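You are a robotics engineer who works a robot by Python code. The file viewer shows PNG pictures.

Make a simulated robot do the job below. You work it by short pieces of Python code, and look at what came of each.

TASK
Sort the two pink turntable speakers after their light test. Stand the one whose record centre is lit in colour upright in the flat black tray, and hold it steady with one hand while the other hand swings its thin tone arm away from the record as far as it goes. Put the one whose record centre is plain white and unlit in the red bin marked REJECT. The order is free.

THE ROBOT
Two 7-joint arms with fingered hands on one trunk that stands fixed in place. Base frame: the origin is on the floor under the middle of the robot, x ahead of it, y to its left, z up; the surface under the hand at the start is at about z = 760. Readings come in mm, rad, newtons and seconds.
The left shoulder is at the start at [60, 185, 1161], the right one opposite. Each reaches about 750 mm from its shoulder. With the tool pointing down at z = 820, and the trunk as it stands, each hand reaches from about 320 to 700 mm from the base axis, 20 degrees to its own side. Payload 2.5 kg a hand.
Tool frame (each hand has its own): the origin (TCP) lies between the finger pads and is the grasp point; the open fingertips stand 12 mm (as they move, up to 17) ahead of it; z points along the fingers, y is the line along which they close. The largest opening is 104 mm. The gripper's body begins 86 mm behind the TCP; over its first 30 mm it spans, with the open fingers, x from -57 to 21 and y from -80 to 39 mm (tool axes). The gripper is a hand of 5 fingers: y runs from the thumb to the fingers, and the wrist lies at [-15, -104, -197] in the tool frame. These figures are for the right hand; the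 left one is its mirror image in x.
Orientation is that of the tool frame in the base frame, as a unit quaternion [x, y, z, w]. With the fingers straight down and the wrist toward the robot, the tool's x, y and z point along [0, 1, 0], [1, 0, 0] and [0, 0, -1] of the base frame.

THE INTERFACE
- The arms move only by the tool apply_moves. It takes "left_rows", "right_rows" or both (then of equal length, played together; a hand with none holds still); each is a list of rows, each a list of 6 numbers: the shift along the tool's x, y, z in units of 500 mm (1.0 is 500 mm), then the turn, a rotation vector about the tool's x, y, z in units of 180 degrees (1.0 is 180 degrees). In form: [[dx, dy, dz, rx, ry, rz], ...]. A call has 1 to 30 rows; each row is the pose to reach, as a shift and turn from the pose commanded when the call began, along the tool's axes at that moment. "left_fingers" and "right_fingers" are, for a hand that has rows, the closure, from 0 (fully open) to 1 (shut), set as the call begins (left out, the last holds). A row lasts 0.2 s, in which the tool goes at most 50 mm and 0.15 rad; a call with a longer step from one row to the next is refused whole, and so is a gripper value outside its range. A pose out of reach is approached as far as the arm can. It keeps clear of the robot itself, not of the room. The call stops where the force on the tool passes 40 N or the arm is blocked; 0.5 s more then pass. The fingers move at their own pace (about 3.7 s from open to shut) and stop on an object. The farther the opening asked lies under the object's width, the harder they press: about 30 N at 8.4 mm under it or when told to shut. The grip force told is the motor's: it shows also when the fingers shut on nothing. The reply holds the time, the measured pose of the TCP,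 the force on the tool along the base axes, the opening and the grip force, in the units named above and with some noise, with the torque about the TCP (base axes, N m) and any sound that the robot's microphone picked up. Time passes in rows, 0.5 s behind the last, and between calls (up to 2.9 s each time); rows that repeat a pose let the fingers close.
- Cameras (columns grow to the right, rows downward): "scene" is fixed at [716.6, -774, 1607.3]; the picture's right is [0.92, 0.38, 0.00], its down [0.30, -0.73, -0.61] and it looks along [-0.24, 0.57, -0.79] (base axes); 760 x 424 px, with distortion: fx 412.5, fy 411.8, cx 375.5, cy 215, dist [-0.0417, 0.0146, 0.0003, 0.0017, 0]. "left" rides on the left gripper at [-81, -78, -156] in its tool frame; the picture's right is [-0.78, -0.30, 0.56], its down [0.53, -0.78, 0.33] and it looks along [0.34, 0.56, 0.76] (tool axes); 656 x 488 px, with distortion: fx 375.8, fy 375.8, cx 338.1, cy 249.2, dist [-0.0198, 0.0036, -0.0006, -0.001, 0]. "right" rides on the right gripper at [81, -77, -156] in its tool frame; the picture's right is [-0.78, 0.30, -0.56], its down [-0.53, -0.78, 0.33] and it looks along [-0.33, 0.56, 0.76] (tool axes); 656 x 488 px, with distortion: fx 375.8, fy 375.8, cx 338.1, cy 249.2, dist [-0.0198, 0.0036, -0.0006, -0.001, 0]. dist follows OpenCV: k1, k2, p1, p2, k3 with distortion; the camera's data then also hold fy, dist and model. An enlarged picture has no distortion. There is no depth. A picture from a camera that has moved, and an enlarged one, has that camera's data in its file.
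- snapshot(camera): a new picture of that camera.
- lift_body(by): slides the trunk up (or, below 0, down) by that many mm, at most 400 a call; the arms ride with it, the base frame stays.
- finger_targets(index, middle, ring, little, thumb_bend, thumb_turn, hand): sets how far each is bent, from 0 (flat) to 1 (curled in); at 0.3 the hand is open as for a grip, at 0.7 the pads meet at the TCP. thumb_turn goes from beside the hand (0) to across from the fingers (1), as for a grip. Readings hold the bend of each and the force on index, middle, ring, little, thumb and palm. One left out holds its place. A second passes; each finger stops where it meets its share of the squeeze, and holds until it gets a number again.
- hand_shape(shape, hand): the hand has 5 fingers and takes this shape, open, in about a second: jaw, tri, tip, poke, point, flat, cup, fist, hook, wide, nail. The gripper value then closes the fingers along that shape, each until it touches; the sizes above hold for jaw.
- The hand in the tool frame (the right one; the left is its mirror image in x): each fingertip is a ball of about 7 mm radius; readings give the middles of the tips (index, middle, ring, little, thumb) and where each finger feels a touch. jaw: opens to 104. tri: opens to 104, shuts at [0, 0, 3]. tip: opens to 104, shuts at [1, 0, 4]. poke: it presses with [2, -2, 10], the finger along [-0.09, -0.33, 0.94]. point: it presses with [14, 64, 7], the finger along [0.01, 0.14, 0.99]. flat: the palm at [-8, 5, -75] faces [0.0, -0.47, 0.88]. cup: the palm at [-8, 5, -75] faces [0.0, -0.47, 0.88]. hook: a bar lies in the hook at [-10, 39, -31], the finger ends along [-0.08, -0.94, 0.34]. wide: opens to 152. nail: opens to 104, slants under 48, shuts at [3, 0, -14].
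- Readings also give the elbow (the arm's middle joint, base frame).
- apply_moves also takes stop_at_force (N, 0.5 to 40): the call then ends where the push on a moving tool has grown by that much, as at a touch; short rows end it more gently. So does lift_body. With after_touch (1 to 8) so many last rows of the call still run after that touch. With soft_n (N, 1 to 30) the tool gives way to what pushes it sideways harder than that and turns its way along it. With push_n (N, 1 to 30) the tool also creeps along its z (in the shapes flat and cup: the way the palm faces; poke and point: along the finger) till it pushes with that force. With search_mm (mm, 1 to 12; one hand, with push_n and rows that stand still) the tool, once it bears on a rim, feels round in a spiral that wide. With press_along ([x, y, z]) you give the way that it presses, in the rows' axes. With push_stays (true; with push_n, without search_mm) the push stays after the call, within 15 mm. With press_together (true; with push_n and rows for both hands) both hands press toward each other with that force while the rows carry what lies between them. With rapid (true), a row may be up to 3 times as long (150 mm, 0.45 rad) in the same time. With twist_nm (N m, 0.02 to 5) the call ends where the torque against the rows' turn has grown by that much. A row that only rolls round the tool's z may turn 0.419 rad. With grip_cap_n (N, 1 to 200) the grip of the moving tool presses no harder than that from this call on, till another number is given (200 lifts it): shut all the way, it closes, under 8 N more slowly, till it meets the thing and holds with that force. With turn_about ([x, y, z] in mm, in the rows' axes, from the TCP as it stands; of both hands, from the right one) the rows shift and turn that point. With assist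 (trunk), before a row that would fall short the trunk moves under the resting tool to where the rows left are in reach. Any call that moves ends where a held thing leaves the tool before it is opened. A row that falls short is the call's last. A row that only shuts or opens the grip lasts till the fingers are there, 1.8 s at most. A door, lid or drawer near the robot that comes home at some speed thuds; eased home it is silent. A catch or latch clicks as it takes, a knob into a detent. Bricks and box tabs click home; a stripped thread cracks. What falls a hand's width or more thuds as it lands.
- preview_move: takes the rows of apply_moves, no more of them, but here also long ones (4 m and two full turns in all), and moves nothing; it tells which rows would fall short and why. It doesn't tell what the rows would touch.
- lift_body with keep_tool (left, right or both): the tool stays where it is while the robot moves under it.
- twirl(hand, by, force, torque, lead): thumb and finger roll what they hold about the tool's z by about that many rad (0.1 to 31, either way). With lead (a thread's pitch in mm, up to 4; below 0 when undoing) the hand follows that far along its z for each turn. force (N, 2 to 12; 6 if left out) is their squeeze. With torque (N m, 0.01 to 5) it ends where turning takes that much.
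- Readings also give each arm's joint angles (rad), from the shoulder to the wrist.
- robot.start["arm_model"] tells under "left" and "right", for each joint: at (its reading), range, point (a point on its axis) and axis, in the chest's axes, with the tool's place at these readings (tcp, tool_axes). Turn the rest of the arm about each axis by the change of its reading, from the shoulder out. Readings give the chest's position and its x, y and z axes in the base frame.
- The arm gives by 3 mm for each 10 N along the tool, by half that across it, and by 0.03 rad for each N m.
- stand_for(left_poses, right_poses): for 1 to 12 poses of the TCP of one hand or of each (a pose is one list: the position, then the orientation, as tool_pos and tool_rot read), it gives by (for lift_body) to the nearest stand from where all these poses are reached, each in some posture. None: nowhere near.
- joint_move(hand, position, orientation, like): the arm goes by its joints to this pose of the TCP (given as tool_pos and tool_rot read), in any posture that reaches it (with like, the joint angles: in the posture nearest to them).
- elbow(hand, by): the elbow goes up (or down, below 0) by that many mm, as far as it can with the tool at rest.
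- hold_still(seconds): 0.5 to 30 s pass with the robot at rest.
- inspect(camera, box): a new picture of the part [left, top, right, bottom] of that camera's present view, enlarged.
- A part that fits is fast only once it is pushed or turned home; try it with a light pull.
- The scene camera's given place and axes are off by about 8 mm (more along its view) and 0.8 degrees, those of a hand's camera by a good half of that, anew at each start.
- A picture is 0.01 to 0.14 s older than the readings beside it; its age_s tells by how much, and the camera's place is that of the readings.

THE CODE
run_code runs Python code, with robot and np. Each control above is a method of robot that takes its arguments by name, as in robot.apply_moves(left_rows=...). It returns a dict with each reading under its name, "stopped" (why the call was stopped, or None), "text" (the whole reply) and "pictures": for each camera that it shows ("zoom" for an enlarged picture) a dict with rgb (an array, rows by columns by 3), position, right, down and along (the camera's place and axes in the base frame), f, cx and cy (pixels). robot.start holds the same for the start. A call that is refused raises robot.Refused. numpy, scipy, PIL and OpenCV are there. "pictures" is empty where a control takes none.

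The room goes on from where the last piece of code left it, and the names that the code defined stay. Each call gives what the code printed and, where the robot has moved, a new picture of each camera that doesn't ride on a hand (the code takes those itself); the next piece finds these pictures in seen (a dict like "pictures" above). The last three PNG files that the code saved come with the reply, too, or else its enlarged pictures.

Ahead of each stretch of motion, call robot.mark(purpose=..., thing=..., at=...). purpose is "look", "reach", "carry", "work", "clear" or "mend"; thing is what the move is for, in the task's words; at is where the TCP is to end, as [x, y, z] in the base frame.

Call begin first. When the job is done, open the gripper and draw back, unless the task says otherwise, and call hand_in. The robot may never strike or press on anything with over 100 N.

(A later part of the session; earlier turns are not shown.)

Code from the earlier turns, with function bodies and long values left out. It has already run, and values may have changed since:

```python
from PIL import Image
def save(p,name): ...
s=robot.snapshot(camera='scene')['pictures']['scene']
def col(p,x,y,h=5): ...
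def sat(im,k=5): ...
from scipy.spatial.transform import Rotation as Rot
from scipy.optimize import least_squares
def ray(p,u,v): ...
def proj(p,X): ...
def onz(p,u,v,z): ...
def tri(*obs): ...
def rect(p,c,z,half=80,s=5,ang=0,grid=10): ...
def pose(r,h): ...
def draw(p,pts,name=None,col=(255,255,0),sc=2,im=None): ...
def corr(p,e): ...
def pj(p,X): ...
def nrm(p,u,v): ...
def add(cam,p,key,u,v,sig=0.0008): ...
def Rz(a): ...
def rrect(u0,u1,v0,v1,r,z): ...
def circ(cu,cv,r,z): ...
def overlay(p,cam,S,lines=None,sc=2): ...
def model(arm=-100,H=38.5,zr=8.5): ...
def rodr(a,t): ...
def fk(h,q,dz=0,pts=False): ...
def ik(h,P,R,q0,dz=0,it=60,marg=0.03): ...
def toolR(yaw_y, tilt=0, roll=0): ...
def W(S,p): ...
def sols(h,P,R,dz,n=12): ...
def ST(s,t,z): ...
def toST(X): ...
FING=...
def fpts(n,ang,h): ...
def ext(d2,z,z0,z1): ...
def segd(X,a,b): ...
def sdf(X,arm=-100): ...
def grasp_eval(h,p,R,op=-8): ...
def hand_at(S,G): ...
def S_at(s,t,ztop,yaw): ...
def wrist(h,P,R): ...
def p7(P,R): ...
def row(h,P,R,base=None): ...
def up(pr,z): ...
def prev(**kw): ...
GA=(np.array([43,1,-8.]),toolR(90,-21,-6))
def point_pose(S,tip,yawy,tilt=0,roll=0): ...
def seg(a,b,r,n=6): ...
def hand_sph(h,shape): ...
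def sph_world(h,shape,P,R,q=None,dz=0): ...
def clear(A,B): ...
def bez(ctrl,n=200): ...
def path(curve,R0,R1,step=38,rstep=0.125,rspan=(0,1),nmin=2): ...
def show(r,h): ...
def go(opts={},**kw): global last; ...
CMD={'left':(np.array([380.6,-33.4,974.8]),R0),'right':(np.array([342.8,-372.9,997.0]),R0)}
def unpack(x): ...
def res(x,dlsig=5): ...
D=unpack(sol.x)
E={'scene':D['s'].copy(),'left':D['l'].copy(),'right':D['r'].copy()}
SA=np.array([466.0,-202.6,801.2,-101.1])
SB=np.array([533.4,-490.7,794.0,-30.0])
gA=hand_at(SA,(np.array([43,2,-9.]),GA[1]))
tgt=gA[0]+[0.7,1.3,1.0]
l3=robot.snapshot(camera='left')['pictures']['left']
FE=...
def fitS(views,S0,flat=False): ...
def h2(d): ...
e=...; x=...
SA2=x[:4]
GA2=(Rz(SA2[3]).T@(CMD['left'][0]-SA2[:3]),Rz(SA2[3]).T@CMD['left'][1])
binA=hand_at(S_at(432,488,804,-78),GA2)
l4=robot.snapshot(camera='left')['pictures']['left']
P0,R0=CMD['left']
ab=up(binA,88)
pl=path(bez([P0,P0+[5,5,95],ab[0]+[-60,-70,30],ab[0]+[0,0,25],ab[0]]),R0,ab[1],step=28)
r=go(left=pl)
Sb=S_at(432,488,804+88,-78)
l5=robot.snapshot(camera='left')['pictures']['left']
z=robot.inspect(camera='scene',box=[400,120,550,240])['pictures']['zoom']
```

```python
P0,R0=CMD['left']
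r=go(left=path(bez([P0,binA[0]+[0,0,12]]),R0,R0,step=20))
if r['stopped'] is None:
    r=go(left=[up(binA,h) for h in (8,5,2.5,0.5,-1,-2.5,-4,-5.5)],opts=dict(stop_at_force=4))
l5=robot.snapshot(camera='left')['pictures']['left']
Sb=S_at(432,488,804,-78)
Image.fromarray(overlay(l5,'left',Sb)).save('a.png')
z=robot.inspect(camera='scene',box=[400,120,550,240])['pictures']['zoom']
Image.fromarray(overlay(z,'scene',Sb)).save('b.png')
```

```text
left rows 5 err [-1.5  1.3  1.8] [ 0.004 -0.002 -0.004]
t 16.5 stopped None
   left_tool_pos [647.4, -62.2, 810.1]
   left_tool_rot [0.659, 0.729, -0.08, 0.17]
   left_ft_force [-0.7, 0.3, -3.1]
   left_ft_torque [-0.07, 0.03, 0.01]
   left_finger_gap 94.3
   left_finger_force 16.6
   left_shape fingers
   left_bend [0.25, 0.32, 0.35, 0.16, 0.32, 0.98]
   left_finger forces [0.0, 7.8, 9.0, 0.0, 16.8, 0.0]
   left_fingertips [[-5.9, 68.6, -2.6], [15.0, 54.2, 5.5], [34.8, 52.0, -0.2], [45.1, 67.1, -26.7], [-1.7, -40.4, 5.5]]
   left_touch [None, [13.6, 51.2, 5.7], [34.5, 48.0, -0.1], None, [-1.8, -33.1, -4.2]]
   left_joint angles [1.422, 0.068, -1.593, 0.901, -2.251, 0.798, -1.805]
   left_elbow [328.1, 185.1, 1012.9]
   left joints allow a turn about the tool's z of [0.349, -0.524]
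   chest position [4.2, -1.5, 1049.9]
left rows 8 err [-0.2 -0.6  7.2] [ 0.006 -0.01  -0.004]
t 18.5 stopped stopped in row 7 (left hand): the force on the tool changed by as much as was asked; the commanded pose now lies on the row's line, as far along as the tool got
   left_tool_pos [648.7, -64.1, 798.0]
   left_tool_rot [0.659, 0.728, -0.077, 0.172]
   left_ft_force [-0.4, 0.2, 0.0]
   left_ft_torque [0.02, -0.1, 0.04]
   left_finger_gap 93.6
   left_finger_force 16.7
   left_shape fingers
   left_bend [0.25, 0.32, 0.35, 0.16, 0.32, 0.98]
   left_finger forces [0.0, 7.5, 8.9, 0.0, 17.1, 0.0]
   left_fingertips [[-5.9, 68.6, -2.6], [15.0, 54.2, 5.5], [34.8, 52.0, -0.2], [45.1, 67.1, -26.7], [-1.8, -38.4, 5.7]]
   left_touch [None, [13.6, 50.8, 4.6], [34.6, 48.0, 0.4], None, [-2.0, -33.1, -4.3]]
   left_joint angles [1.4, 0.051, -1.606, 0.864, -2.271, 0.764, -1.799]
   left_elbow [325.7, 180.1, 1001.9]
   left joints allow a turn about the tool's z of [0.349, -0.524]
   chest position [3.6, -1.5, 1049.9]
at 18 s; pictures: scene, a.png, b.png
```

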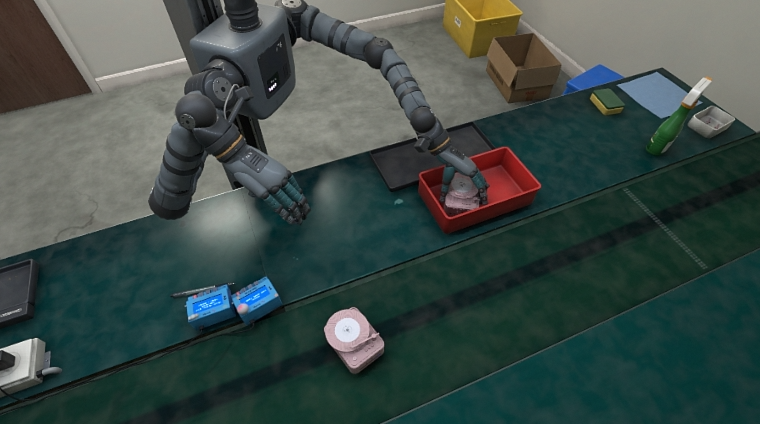

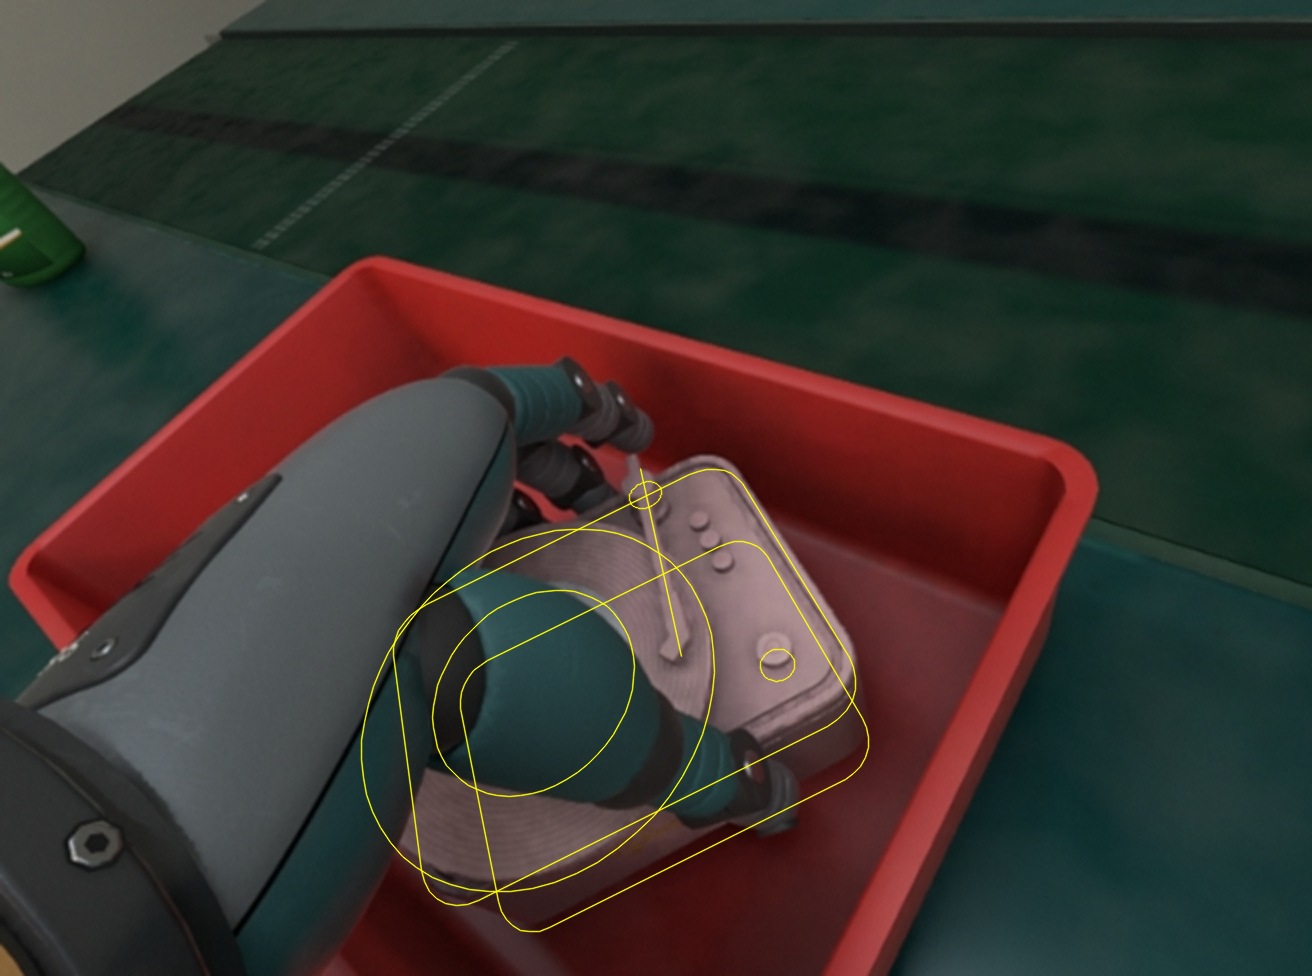

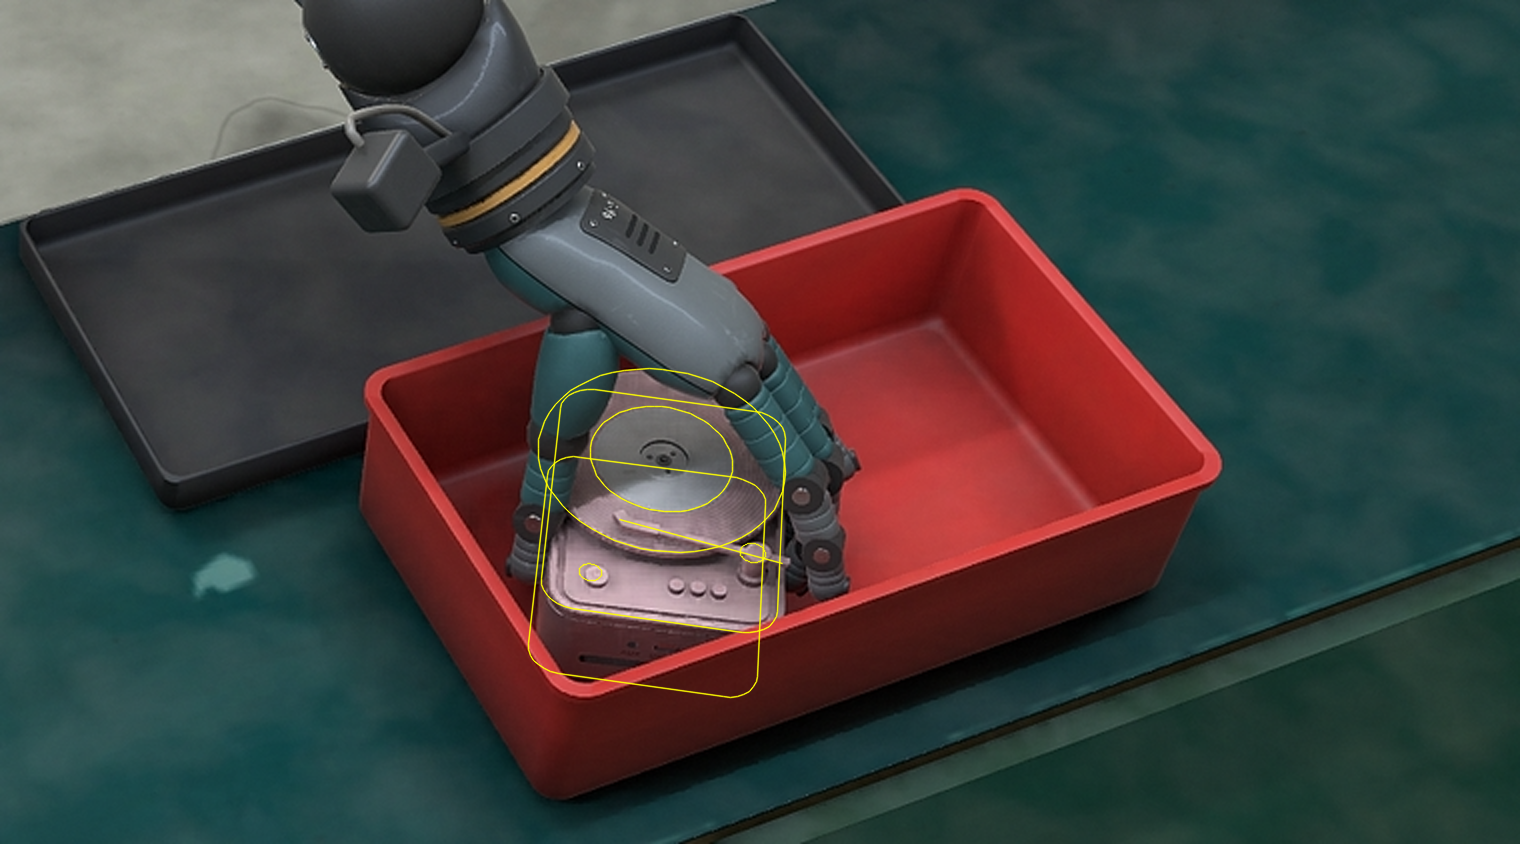

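```python
STR=S_at(375,310,804,135)
c=point_pose(STR,[27,-3,17],-27,-10,-5); c2=point_pose(STR,[85,25,15],-27,-10,-5)
rdy=(c[0]+ST(130,0,95),toolR(-10,-18,-6))
robot.mark(purpose='clear',thing='the unlit speaker in the red bin',at=[float(v) for v in rdy[0]])
r=robot.finger_targets(middle=0.25,ring=0.24,thumb_bend=0.3,hand='left'); show(r,'left')
P0,R0=CMD['left']
pl=path(bez([P0,P0+[0,0,95],P0+[-10,10,130],rdy[0]+[60,-90,20],rdy[0]]),R0,rdy[1],rspan=(0.2,1))
print(np.array([toST(p[0]) for p in pl]).round())
print(prev(left=pl+[up(c,25),c,c2])['text'])
```

```text
t 20.3 stopped None
   left_tool_pos [647.8, -62.9, 797.1]
   left_tool_rot [0.656, 0.731, -0.08, 0.169]
   left_ft_force [-0.8, 0.5, 0.4]
   left_mean force [0.02, 0.09, -0.1]
   left_ft_torque [-0.02, 0.01, -0.01]
   left_finger_gap 113.0
   left_finger_force 0.1
   left_shape fingers
   left_bend [0.25, 0.25, 0.24, 0.16, 0.31, 1.0]
   left_finger forces [0.0, 0.0, 0.0, 0.0, 0.0, 0.1]
   left_fingertips [[-5.9, 68.6, -2.6], [11.4, 67.4, 2.9], [28.9, 67.6, -3.2], [42.9, 67.3, -25.4], [6.6, -57.9, 1.3]]
   left_joint angles [1.4, 0.049, -1.604, 0.867, -2.267, 0.775, -1.791]
   left_elbow [329.4, 177.1, 1004.3]
   chest position [3.8, -1.5, 1049.9]
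[[413. 504. 814.]
 [414. 502. 836.]
 [416. 497. 862.]
 [421. 481. 887.]
 [432. 455. 905.]
 [444. 424. 914.]
 [457. 391. 919.]
 [469. 358. 920.]
 [480. 327. 919.]
 [489. 297. 917.]
 [497. 272. 914.]
 [502. 251. 911.]
 [506. 236. 908.]]
every row is in reach
left fingertips at the last pose, as now bent (base frame): [[429.0, 85.0, 821.0], [436.0, 99.0, 812.0], [444.0, 116.0, 815.0], [450.0, 133.0, 835.0], [322.0, 152.0, 805.0]]
at 20 s; pictures: scene
```

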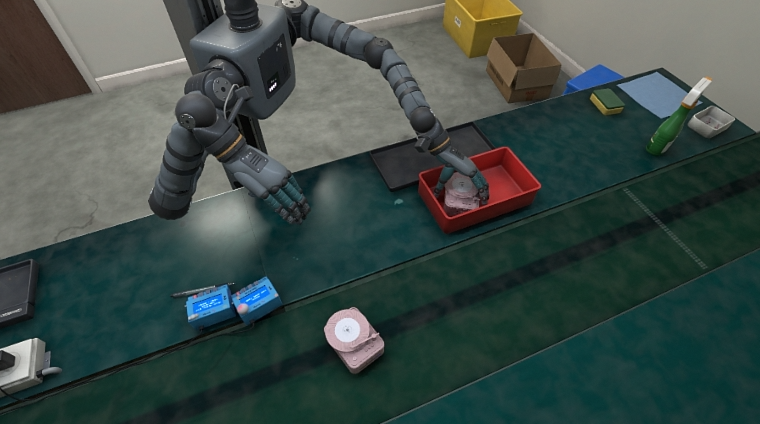

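```python
CMD['left']=(np.array([648.2,-63.4,797.3]),Rot.from_quat([0.657,0.73,-0.079,0.17]).as_matrix())
r=go(left=pl)
GB=(np.array([38.5,2.5,-9.5]),toolR(-90,28,1.5)); gB=hand_at(SB,GB)
pre=up(gB,55); P0,R0=CMD['right']; print(P0,r['right_tool_pos'],r['right_tool_rot'])
pr=path(bez([P0,pre[0]+[-30,15,85],pre[0]]),R0,pre[1],rstep=0.14)
print(len(pr),prev(right=pr+[gB])['text'])
q=r['right_joint angles']
for p in pr+[gB]:
    q,e=ik('right',*p,q,-110); X=sph_world('right','jaw',*p,q,-110); print(p[0].round(),q.round(2),round(e,3),(X[:,2]-X[:,3]).min().round(),fk('right',q,-110,True)[2][3].round())
qs=corr(s,E['scene']); print([onz(qs,u,v,800).round() for u,v in ((187,303),(228,287),(267,277),(283,303))])
```

```text
left rows 13 err [ 0.9 -0.4 -2.3] [-0.002 -0.001 -0.001]
t 23.8 stopped None
   left_tool_pos [525.0, 190.6, 905.8]
   left_tool_rot [0.761, 0.627, -0.087, 0.141]
   left_ft_force [-0.1, 0.4, 0.2]
   left_ft_torque [-0.01, 0.03, 0.0]
   left_finger_gap 112.9
   left_finger_force 0.2
   left_shape fingers
   left_bend [0.25, 0.25, 0.24, 0.16, 0.31, 1.0]
   left_finger forces [0.1, 0.0, 0.1, 0.0, 0.1, 0.0]
   left_fingertips [[-5.9, 68.6, -2.6], [11.4, 67.4, 2.9], [28.9, 67.6, -3.2], [42.9, 67.3, -25.4], [6.6, -57.9, 1.3]]
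   left_joint angles [1.534, 1.115, -1.422, 1.738, -1.658, 0.883, -2.576]
   left_elbow [196.4, 418.3, 1050.3]
   left joints allow a turn about the tool's z of [0.175, -2.443]
   chest position [3.7, -0.8, 1050.6]
[ 342.8 -372.9  997. ] [342.2, -372.8, 996.3] [0.707, 0.707, 0.0, -0.002]
18 every row is in reach
right fingertips at the last pose, as now bent (base frame): [[543.0, -561.0, 783.0], [530.0, -554.0, 774.0], [516.0, -545.0, 770.0], [497.0, -533.0, 779.0], [597.0, -456.0, 784.0]]
[ 350. -378.  994.] [ 0.43  1.18  0.51  2.06  1.29 -1.97  0.36] 0.0 925.0 [ 114. -438.  973.]
[ 360. -384.  990.] [ 0.41  1.17  0.49  2.07  1.21 -1.95  0.43] 0.0 922.0 [ 114. -437.  970.]
[ 372. -391.  986.] [ 0.4   1.16  0.47  2.07  1.13 -1.91  0.51] 0.0 919.0 [ 114. -436.  967.]
[ 386. -399.  980.] [ 0.4   1.16  0.42  2.06  1.05 -1.88  0.6 ] 0.0 917.0 [ 115. -435.  965.]
[ 401. -408.  974.] [ 0.4   1.15  0.35  2.04  0.96 -1.84  0.7 ] 0.0 916.0 [ 117. -434.  964.]
[ 417. -418.  966.] [ 0.43  1.15  0.27  2.01  0.86 -1.8   0.81] 0.0 916.0 [ 121. -433.  964.]
[ 433. -428.  958.] [ 0.48  1.14  0.16  1.97  0.77 -1.77  0.93] 0.0 916.0 [ 128. -431.  964.]
[ 450. -439.  950.] [ 0.55  1.11  0.05  1.91  0.66 -1.76  1.04] 0.0 913.0 [ 138. -427.  961.]
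[ 467. -449.  940.] [ 0.62  1.07 -0.05  1.84  0.55 -1.76  1.14] 0.0 908.0 [ 152. -420.  956.]
[ 484. -459.  930.] [ 0.69  1.01 -0.13  1.76  0.43 -1.76  1.23] 0.0 903.0 [ 168. -411.  951.]
[ 500. -469.  919.] [ 0.75  0.94 -0.2   1.66  0.32 -1.75  1.32] 0.0 898.0 [ 184. -400.  946.]
[ 516. -478.  907.] [ 0.8   0.88 -0.25  1.55  0.22 -1.74  1.41] 0.0 892.0 [ 200. -389.  942.]
[ 529. -486.  895.] [ 0.85  0.81 -0.29  1.43  0.13 -1.73  1.51] 0.0 881.0 [ 215. -376.  941.]
[ 541. -493.  883.] [ 0.9   0.75 -0.31  1.3   0.05 -1.71  1.6 ] 0.0 868.0 [ 230. -363.  941.]
[ 551. -499.  870.] [ 0.96  0.68 -0.33  1.16 -0.02 -1.68  1.7 ] 0.0 854.0 [ 244. -350.  944.]
[ 559. -503.  859.] [ 1.01  0.63 -0.35  1.03 -0.08 -1.66  1.8 ] 0.0 840.0 [ 257. -338.  949.]
[ 565. -506.  848.] [ 1.06  0.58 -0.36  0.89 -0.13 -1.63  1.9 ] 0.0 828.0 [ 269. -326.  955.]
[ 568. -508.  840.] [ 1.12  0.53 -0.36  0.75 -0.17 -1.6   1.99] 0.0 818.0 [ 280. -315.  965.]
[ 568. -508.  784.] [ 1.05  0.5  -0.37  0.64 -0.18 -1.47  2.08] 0.001 763.0 [ 278. -307.  949.]
[array([ 187., -570.,  800.]), array([ 247., -503.,  800.]), array([ 314., -447.,  800.]), array([ 380., -489.,  800.])]
at 24 s; pictures: scene
```

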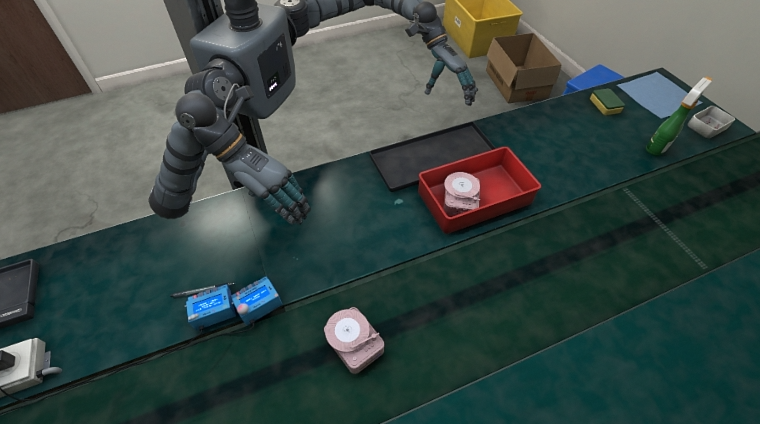

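```python
robot.mark(purpose='reach',thing='the speaker with the lit record centre',at=[float(v) for v in gB[0]])
r=robot.finger_targets(index=0.22,middle=0.24,ring=0.13,little=0.08,thumb_bend=0.23,hand='right'); show(r,'right')
r=go(right=pr,opts=dict(grip_cap_n=20))
r2=robot.snapshot(camera='right')['pictures']['right']
Image.fromarray(overlay(r2,'right',SB)).save('a.png')
z=robot.inspect(camera='scene',box=[300,280,420,385])['pictures']['zoom']
P,R=pose(r,'right'); draw(corr(z,E['scene']),P+np.array(r['right_fingertips'])@R.T,'b.png',im=overlay(z,'scene',SB));
```

```text
t 25.6 stopped None
   right_tool_pos [340.8, -371.0, 996.6]
   right_tool_rot [0.707, 0.707, 0.0, -0.002]
   right_ft_force [-0.8, -0.4, 0.1]
   right_mean force [-0.03, -0.04, 0.12]
   right_ft_torque [-0.03, -0.03, -0.01]
   right_finger_gap 116.5
   right_finger_force 0.1
   right_shape fingers
   right_bend [0.24, 0.24, 0.13, 0.06, 0.22, 0.98]
   right_finger forces [0.0, 0.0, 0.1, 0.0, 0.0, 0.0]
   right_fingertips [[7.8, 66.4, -0.6], [-10.5, 69.7, 1.9], [-30.0, 81.8, -11.0], [-51.4, 71.7, -31.8], [0.2, -64.8, -0.5]]
   right_joint angles [0.449, 1.178, 0.527, 2.07, 1.358, -2.016, 0.311]
   right_elbow [113.2, -437.2, 976.0]
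   chest position [3.7, -0.8, 1050.6]
right rows 18 err [-1.7  1.9 -0.8] [-0.002  0.005 -0.002]
t 29.7 stopped None
   right_tool_pos [566.3, -505.9, 838.7]
   right_tool_rot [0.937, -0.255, 0.235, 0.052]
   right_ft_force [0.3, -0.3, -0.3]
   right_ft_torque [-0.01, 0.03, 0.02]
   right_finger_gap 117.1
   right_finger_force 0.0
   right_shape fingers
   right_bend [0.24, 0.24, 0.13, 0.05, 0.21, 0.98]
   right_finger forces [0.0, 0.0, 0.0, 0.0, 0.0, 0.0]
   right_fingertips [[7.3, 66.8, -1.6], [-10.5, 69.7, 1.9], [-30.0, 81.8, -11.0], [-50.5, 73.7, -32.8], [0.2, -64.8, -0.5]]
   right_joint angles [1.103, 0.588, -0.471, 0.819, -0.056, -1.642, 2.035]
   right_elbow [277.3, -327.7, 966.3]
   right joints allow a turn about the tool's z of [0.175, -1.92]
   chest position [3.6, -0.3, 1051.5]
at 30 s; pictures: scene, a.png, b.png
```

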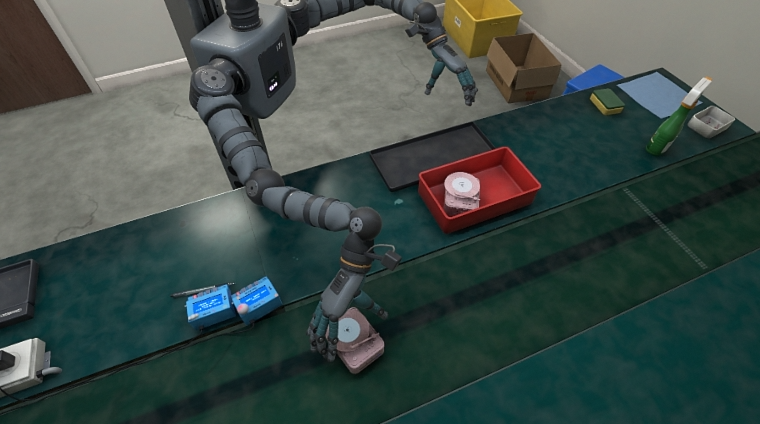

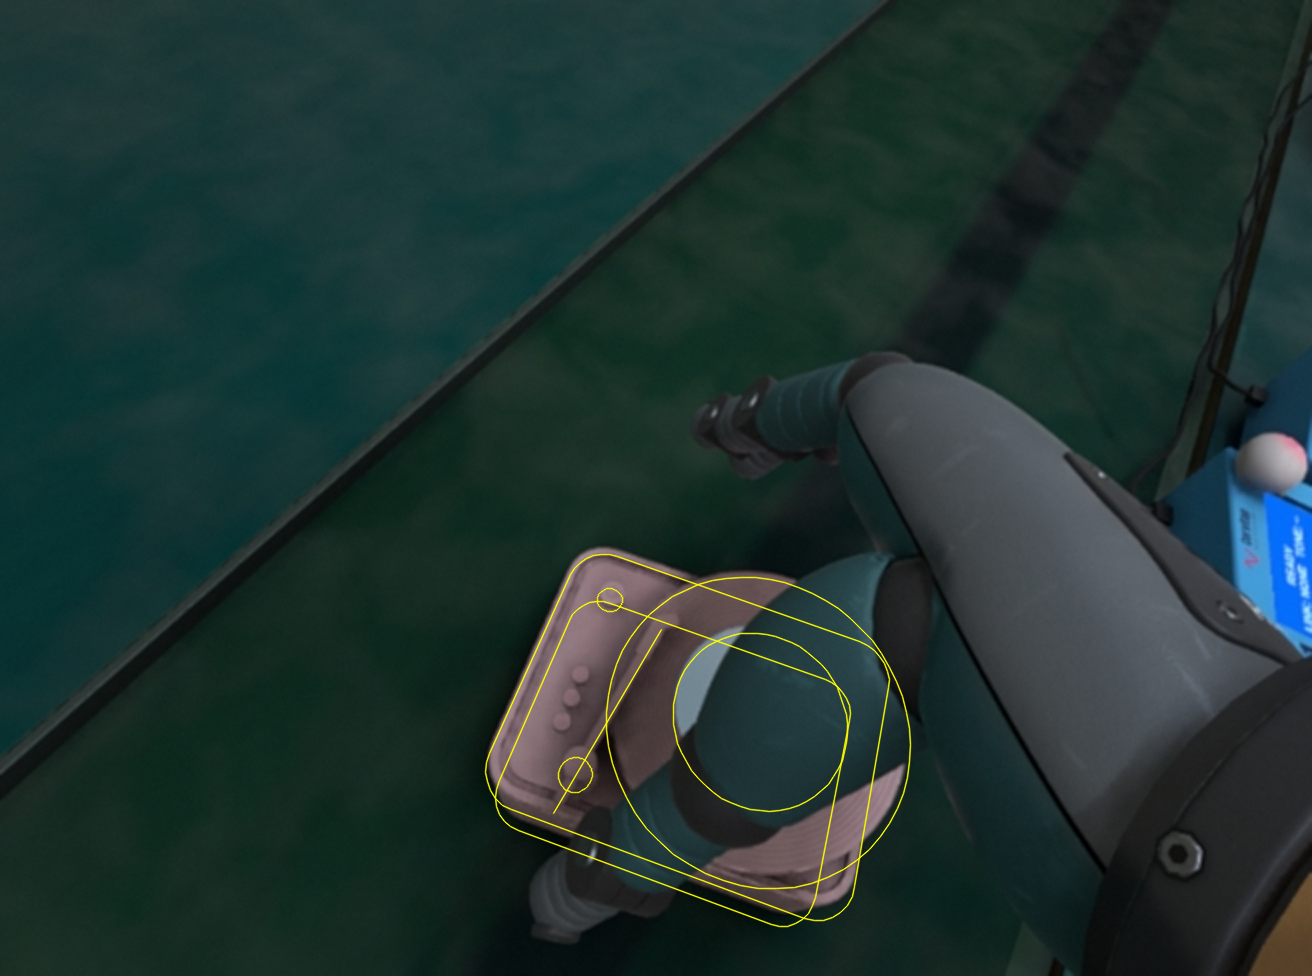

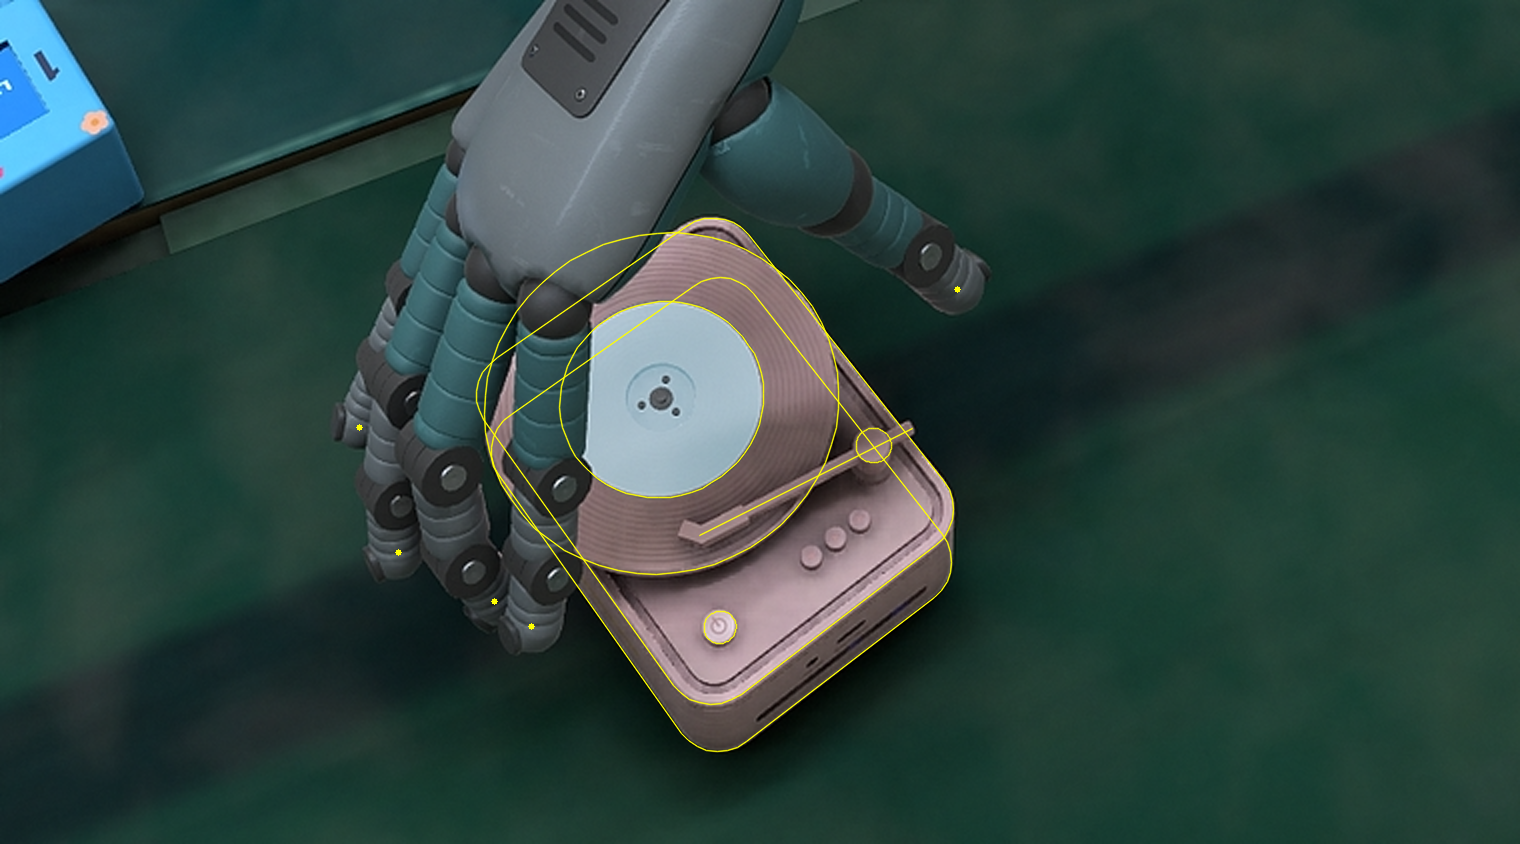

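```python
GB=(np.array([37,2.0,-9.5]),GB[1]); gB=hand_at(SB,GB); tgt=gB[0]+[1.2,-1.4,0.6]
r=go(right=path(bez([CMD['right'][0],tgt]),CMD['right'][1],gB[1],step=15))
if r['stopped'] is None and max(r['right_finger forces'])<1:
    r=robot.finger_targets(index=0.7,middle=0.7,thumb_bend=0.7,hand='right'); show(r,'right')
r3=robot.inspect(camera='right',box=[240,200,440,420])['pictures']['zoom']
Image.fromarray(overlay(r3,'right',SB)).save('a.png')
z=robot.inspect(camera='scene',box=[300,290,410,385])['pictures']['zoom']
Image.fromarray(overlay(z,'scene',SB)).save('b.png')
```

```text
right rows 5 err [-1.7 -0.4  0.3] [-0.    -0.    -0.004]
t 31.8 stopped None
   right_tool_pos [565.9, -509.3, 785.4]
   right_tool_rot [0.936, -0.256, 0.237, 0.051]
   right_ft_force [-1.0, -0.9, 0.3]
   right_ft_torque [0.03, 0.0, 0.0]
   right_finger_gap 117.4
   right_finger_force 0.0
   right_shape fingers
   right_bend [0.23, 0.24, 0.13, 0.05, 0.2, 0.98]
   right_finger forces [0.0, 0.0, 0.1, 0.1, 0.0, 0.0]
   right_fingertips [[7.3, 66.8, -1.6], [-10.5, 69.7, 1.9], [-30.0, 81.8, -11.0], [-50.5, 73.7, -32.8], [0.2, -64.8, -0.5]]
   right_joint angles [1.026, 0.559, -0.459, 0.735, -0.068, -1.513, 2.107]
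   right_elbow [270.6, -322.1, 943.6]
   right joints allow a turn about the tool's z of [0.175, -1.92]
   chest position [3.6, -0.2, 1051.5]
t 33.0 stopped None
   right_tool_pos [566.8, -509.0, 787.3]
   right_tool_rot [0.935, -0.257, 0.24, 0.048]
   right_ft_force [1.5, -1.4, 3.0]
   right_mean force [0.73, 0.11, 0.98]
   right_ft_torque [0.12, -0.13, -0.13]
   right_finger_gap 84.0
   right_finger_force 16.9
   right_shape fingers
   right_bend [0.34, 0.37, 0.13, 0.05, 0.33, 0.99]
   right_finger forces [10.5, 5.1, 0.0, 0.1, 17.6, 0.0]
   right_fingertips [[11.2, 50.1, 4.7], [-13.3, 48.5, 6.4], [-30.0, 81.8, -11.0], [-50.5, 73.7, -32.8], [-1.1, -48.5, 3.9]]
   right_touch [[9.9, 42.5, -1.2], [-12.7, 44.5, 6.9], None, None, [-1.7, -41.7, -4.0]]
   right_joint angles [1.028, 0.56, -0.456, 0.733, -0.068, -1.513, 2.11]
   right_elbow [272.0, -321.2, 947.5]
   chest position [3.4, -0.2, 1051.5]
at 33 s; pictures: scene, a.png, b.png
```

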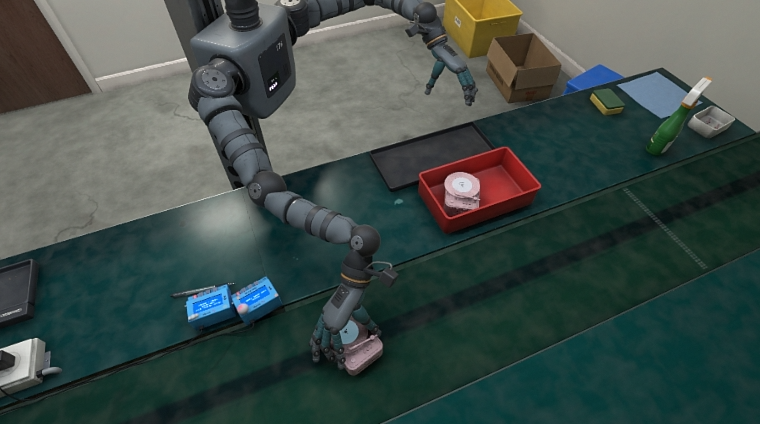

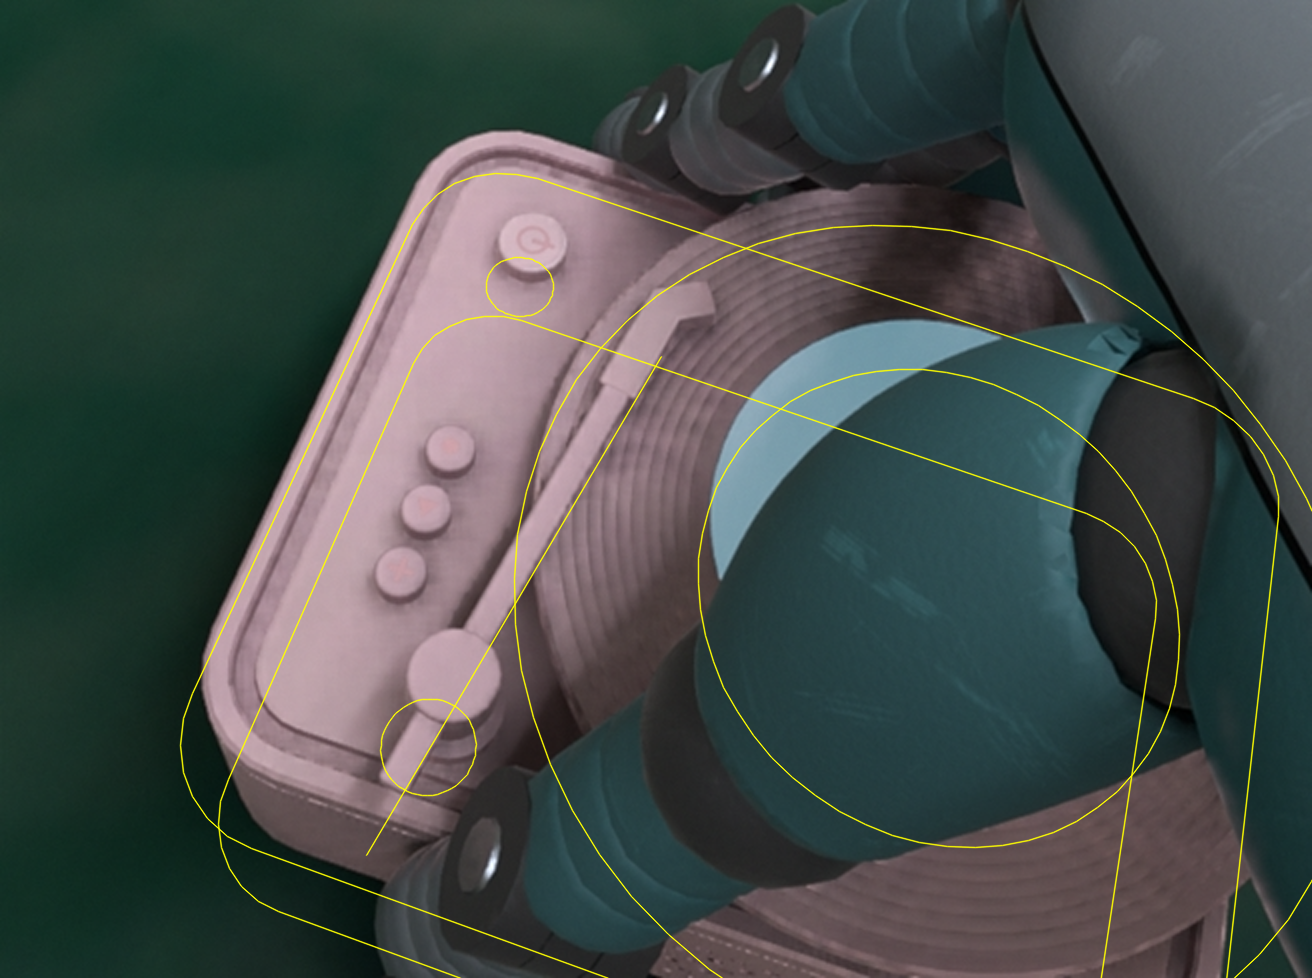

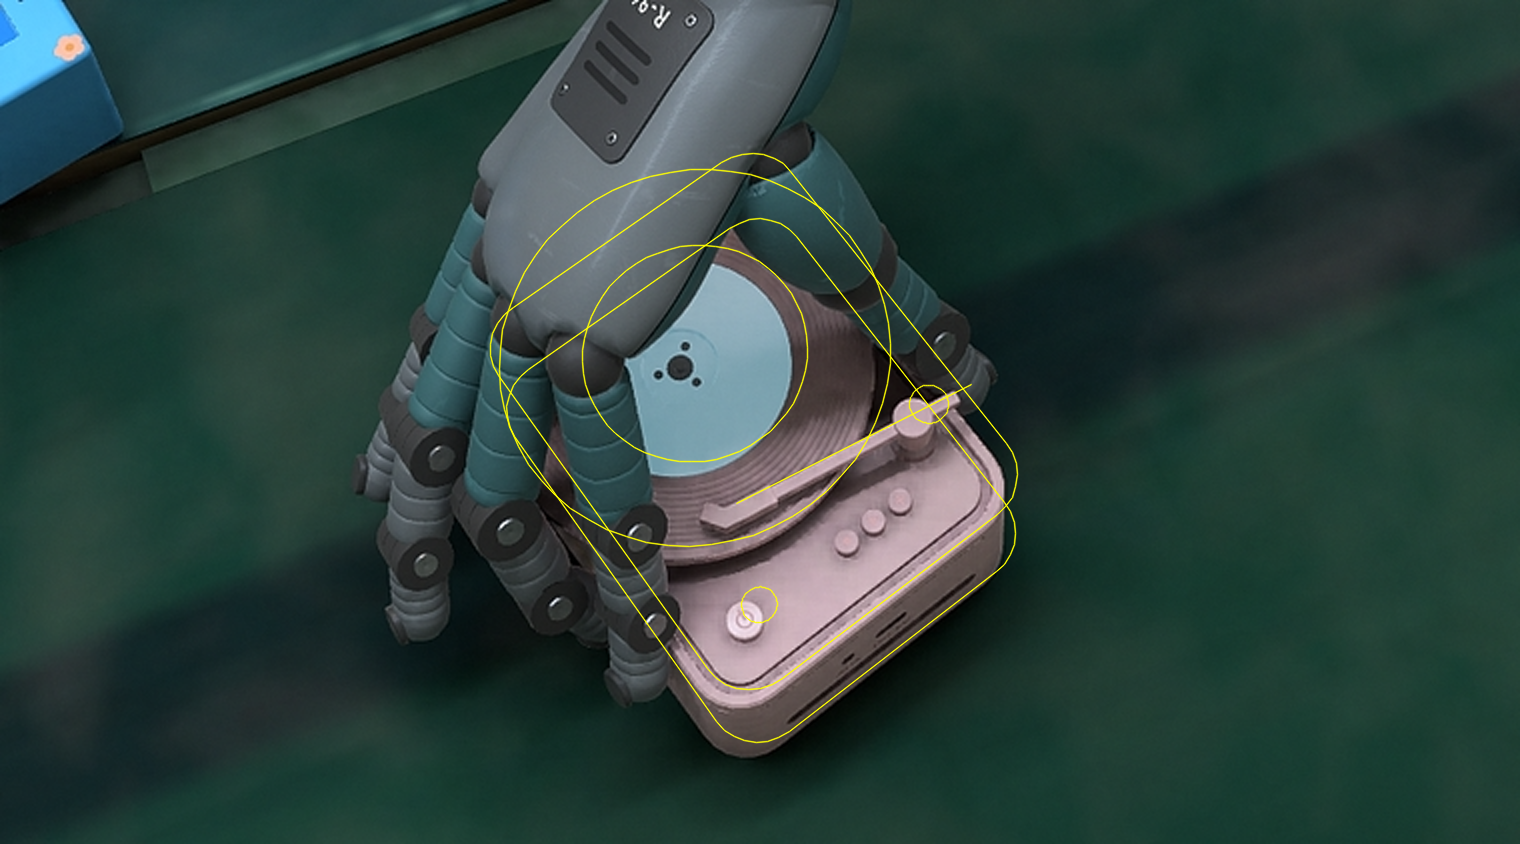

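```python
vB=[(r3,'right',h2(dict(pv=(453,675),pw=(532,241),b1=(400,572),b2=(425,508),b3=(450,448)))),(z,'scene',h2(dict(sp=(680,368),pv=(912,416),pw=(744,619),b1=(899,499),b2=(874,521),b3=(848,542))))]
x,e=fitS(vB,SB,True); print(x,e); print(fitS(vB[:1],SB,True)); print(fitS(vB[:1],SB)); 
SB2=x[:4]
robot.mark(purpose='carry',thing='the lit speaker, to the flat black tray',at=[float(v) for v in hand_at(STR,GB)[0]])
P0,R0=CMD['right']
r=go(right=path(bez([P0,P0+[0,0,28]]),R0,R0,step=10))
r4=robot.inspect(camera='right',box=[240,200,440,420])['pictures']['zoom']
Image.fromarray(overlay(r4,'right',SB2+[0,0,26,0])).save('a.png')
z=robot.inspect(camera='scene',box=[300,290,410,385])['pictures']['zoom']
Image.fromarray(overlay(z,'scene',SB2+[0,0,26,0])).save('b.png')
```

```text
[ 531.069 -496.203  796.208  -29.359    0.      -0.   ] 1.0880936896091566
(array([ 530.042, -498.043,  791.892,  -29.393,   -0.   ,    0.   ]), np.float64(0.08704730300333201))
(array([ 529.884, -498.657,  790.776,  -29.382,   -0.63 ,    0.546]), np.float64(0.06629213241303782))
right rows 4 err [-1.1  1.8  0.6] [-0.002 -0.002 -0.   ]
t 34.3 stopped None
   right_tool_pos [566.5, -507.1, 813.7]
   right_tool_rot [0.936, -0.254, 0.238, 0.051]
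   right_ft_force [0.1, -0.7, -2.7]
   right_ft_torque [0.01, -0.04, 0.04]
   right_finger_gap 84.5
   right_finger_force 15.3
   right_shape fingers
   right_bend [0.34, 0.36, 0.13, 0.05, 0.11, 1.0]
   right_finger forces [7.6, 7.5, 0.0, 0.0, 15.3, 0.1]
   right_fingertips [[10.9, 51.7, 5.2], [-13.1, 50.9, 5.8], [-30.0, 81.8, -11.0], [-50.5, 73.7, -32.8], [-5.0, -47.9, 4.1]]
   right_touch [[10.7, 43.9, -1.5], [-14.0, 46.2, 5.7], None, None, [-3.7, -40.8, -3.3]]
   right_joint angles [1.056, 0.574, -0.45, 0.794, -0.068, -1.585, 2.068]
   right_elbow [269.7, -326.9, 956.2]
   right joints allow a turn about the tool's z of [0.175, -1.92]
   chest position [3.8, -0.6, 1051.5]
at 34 s; pictures: scene, a.png, b.png
```

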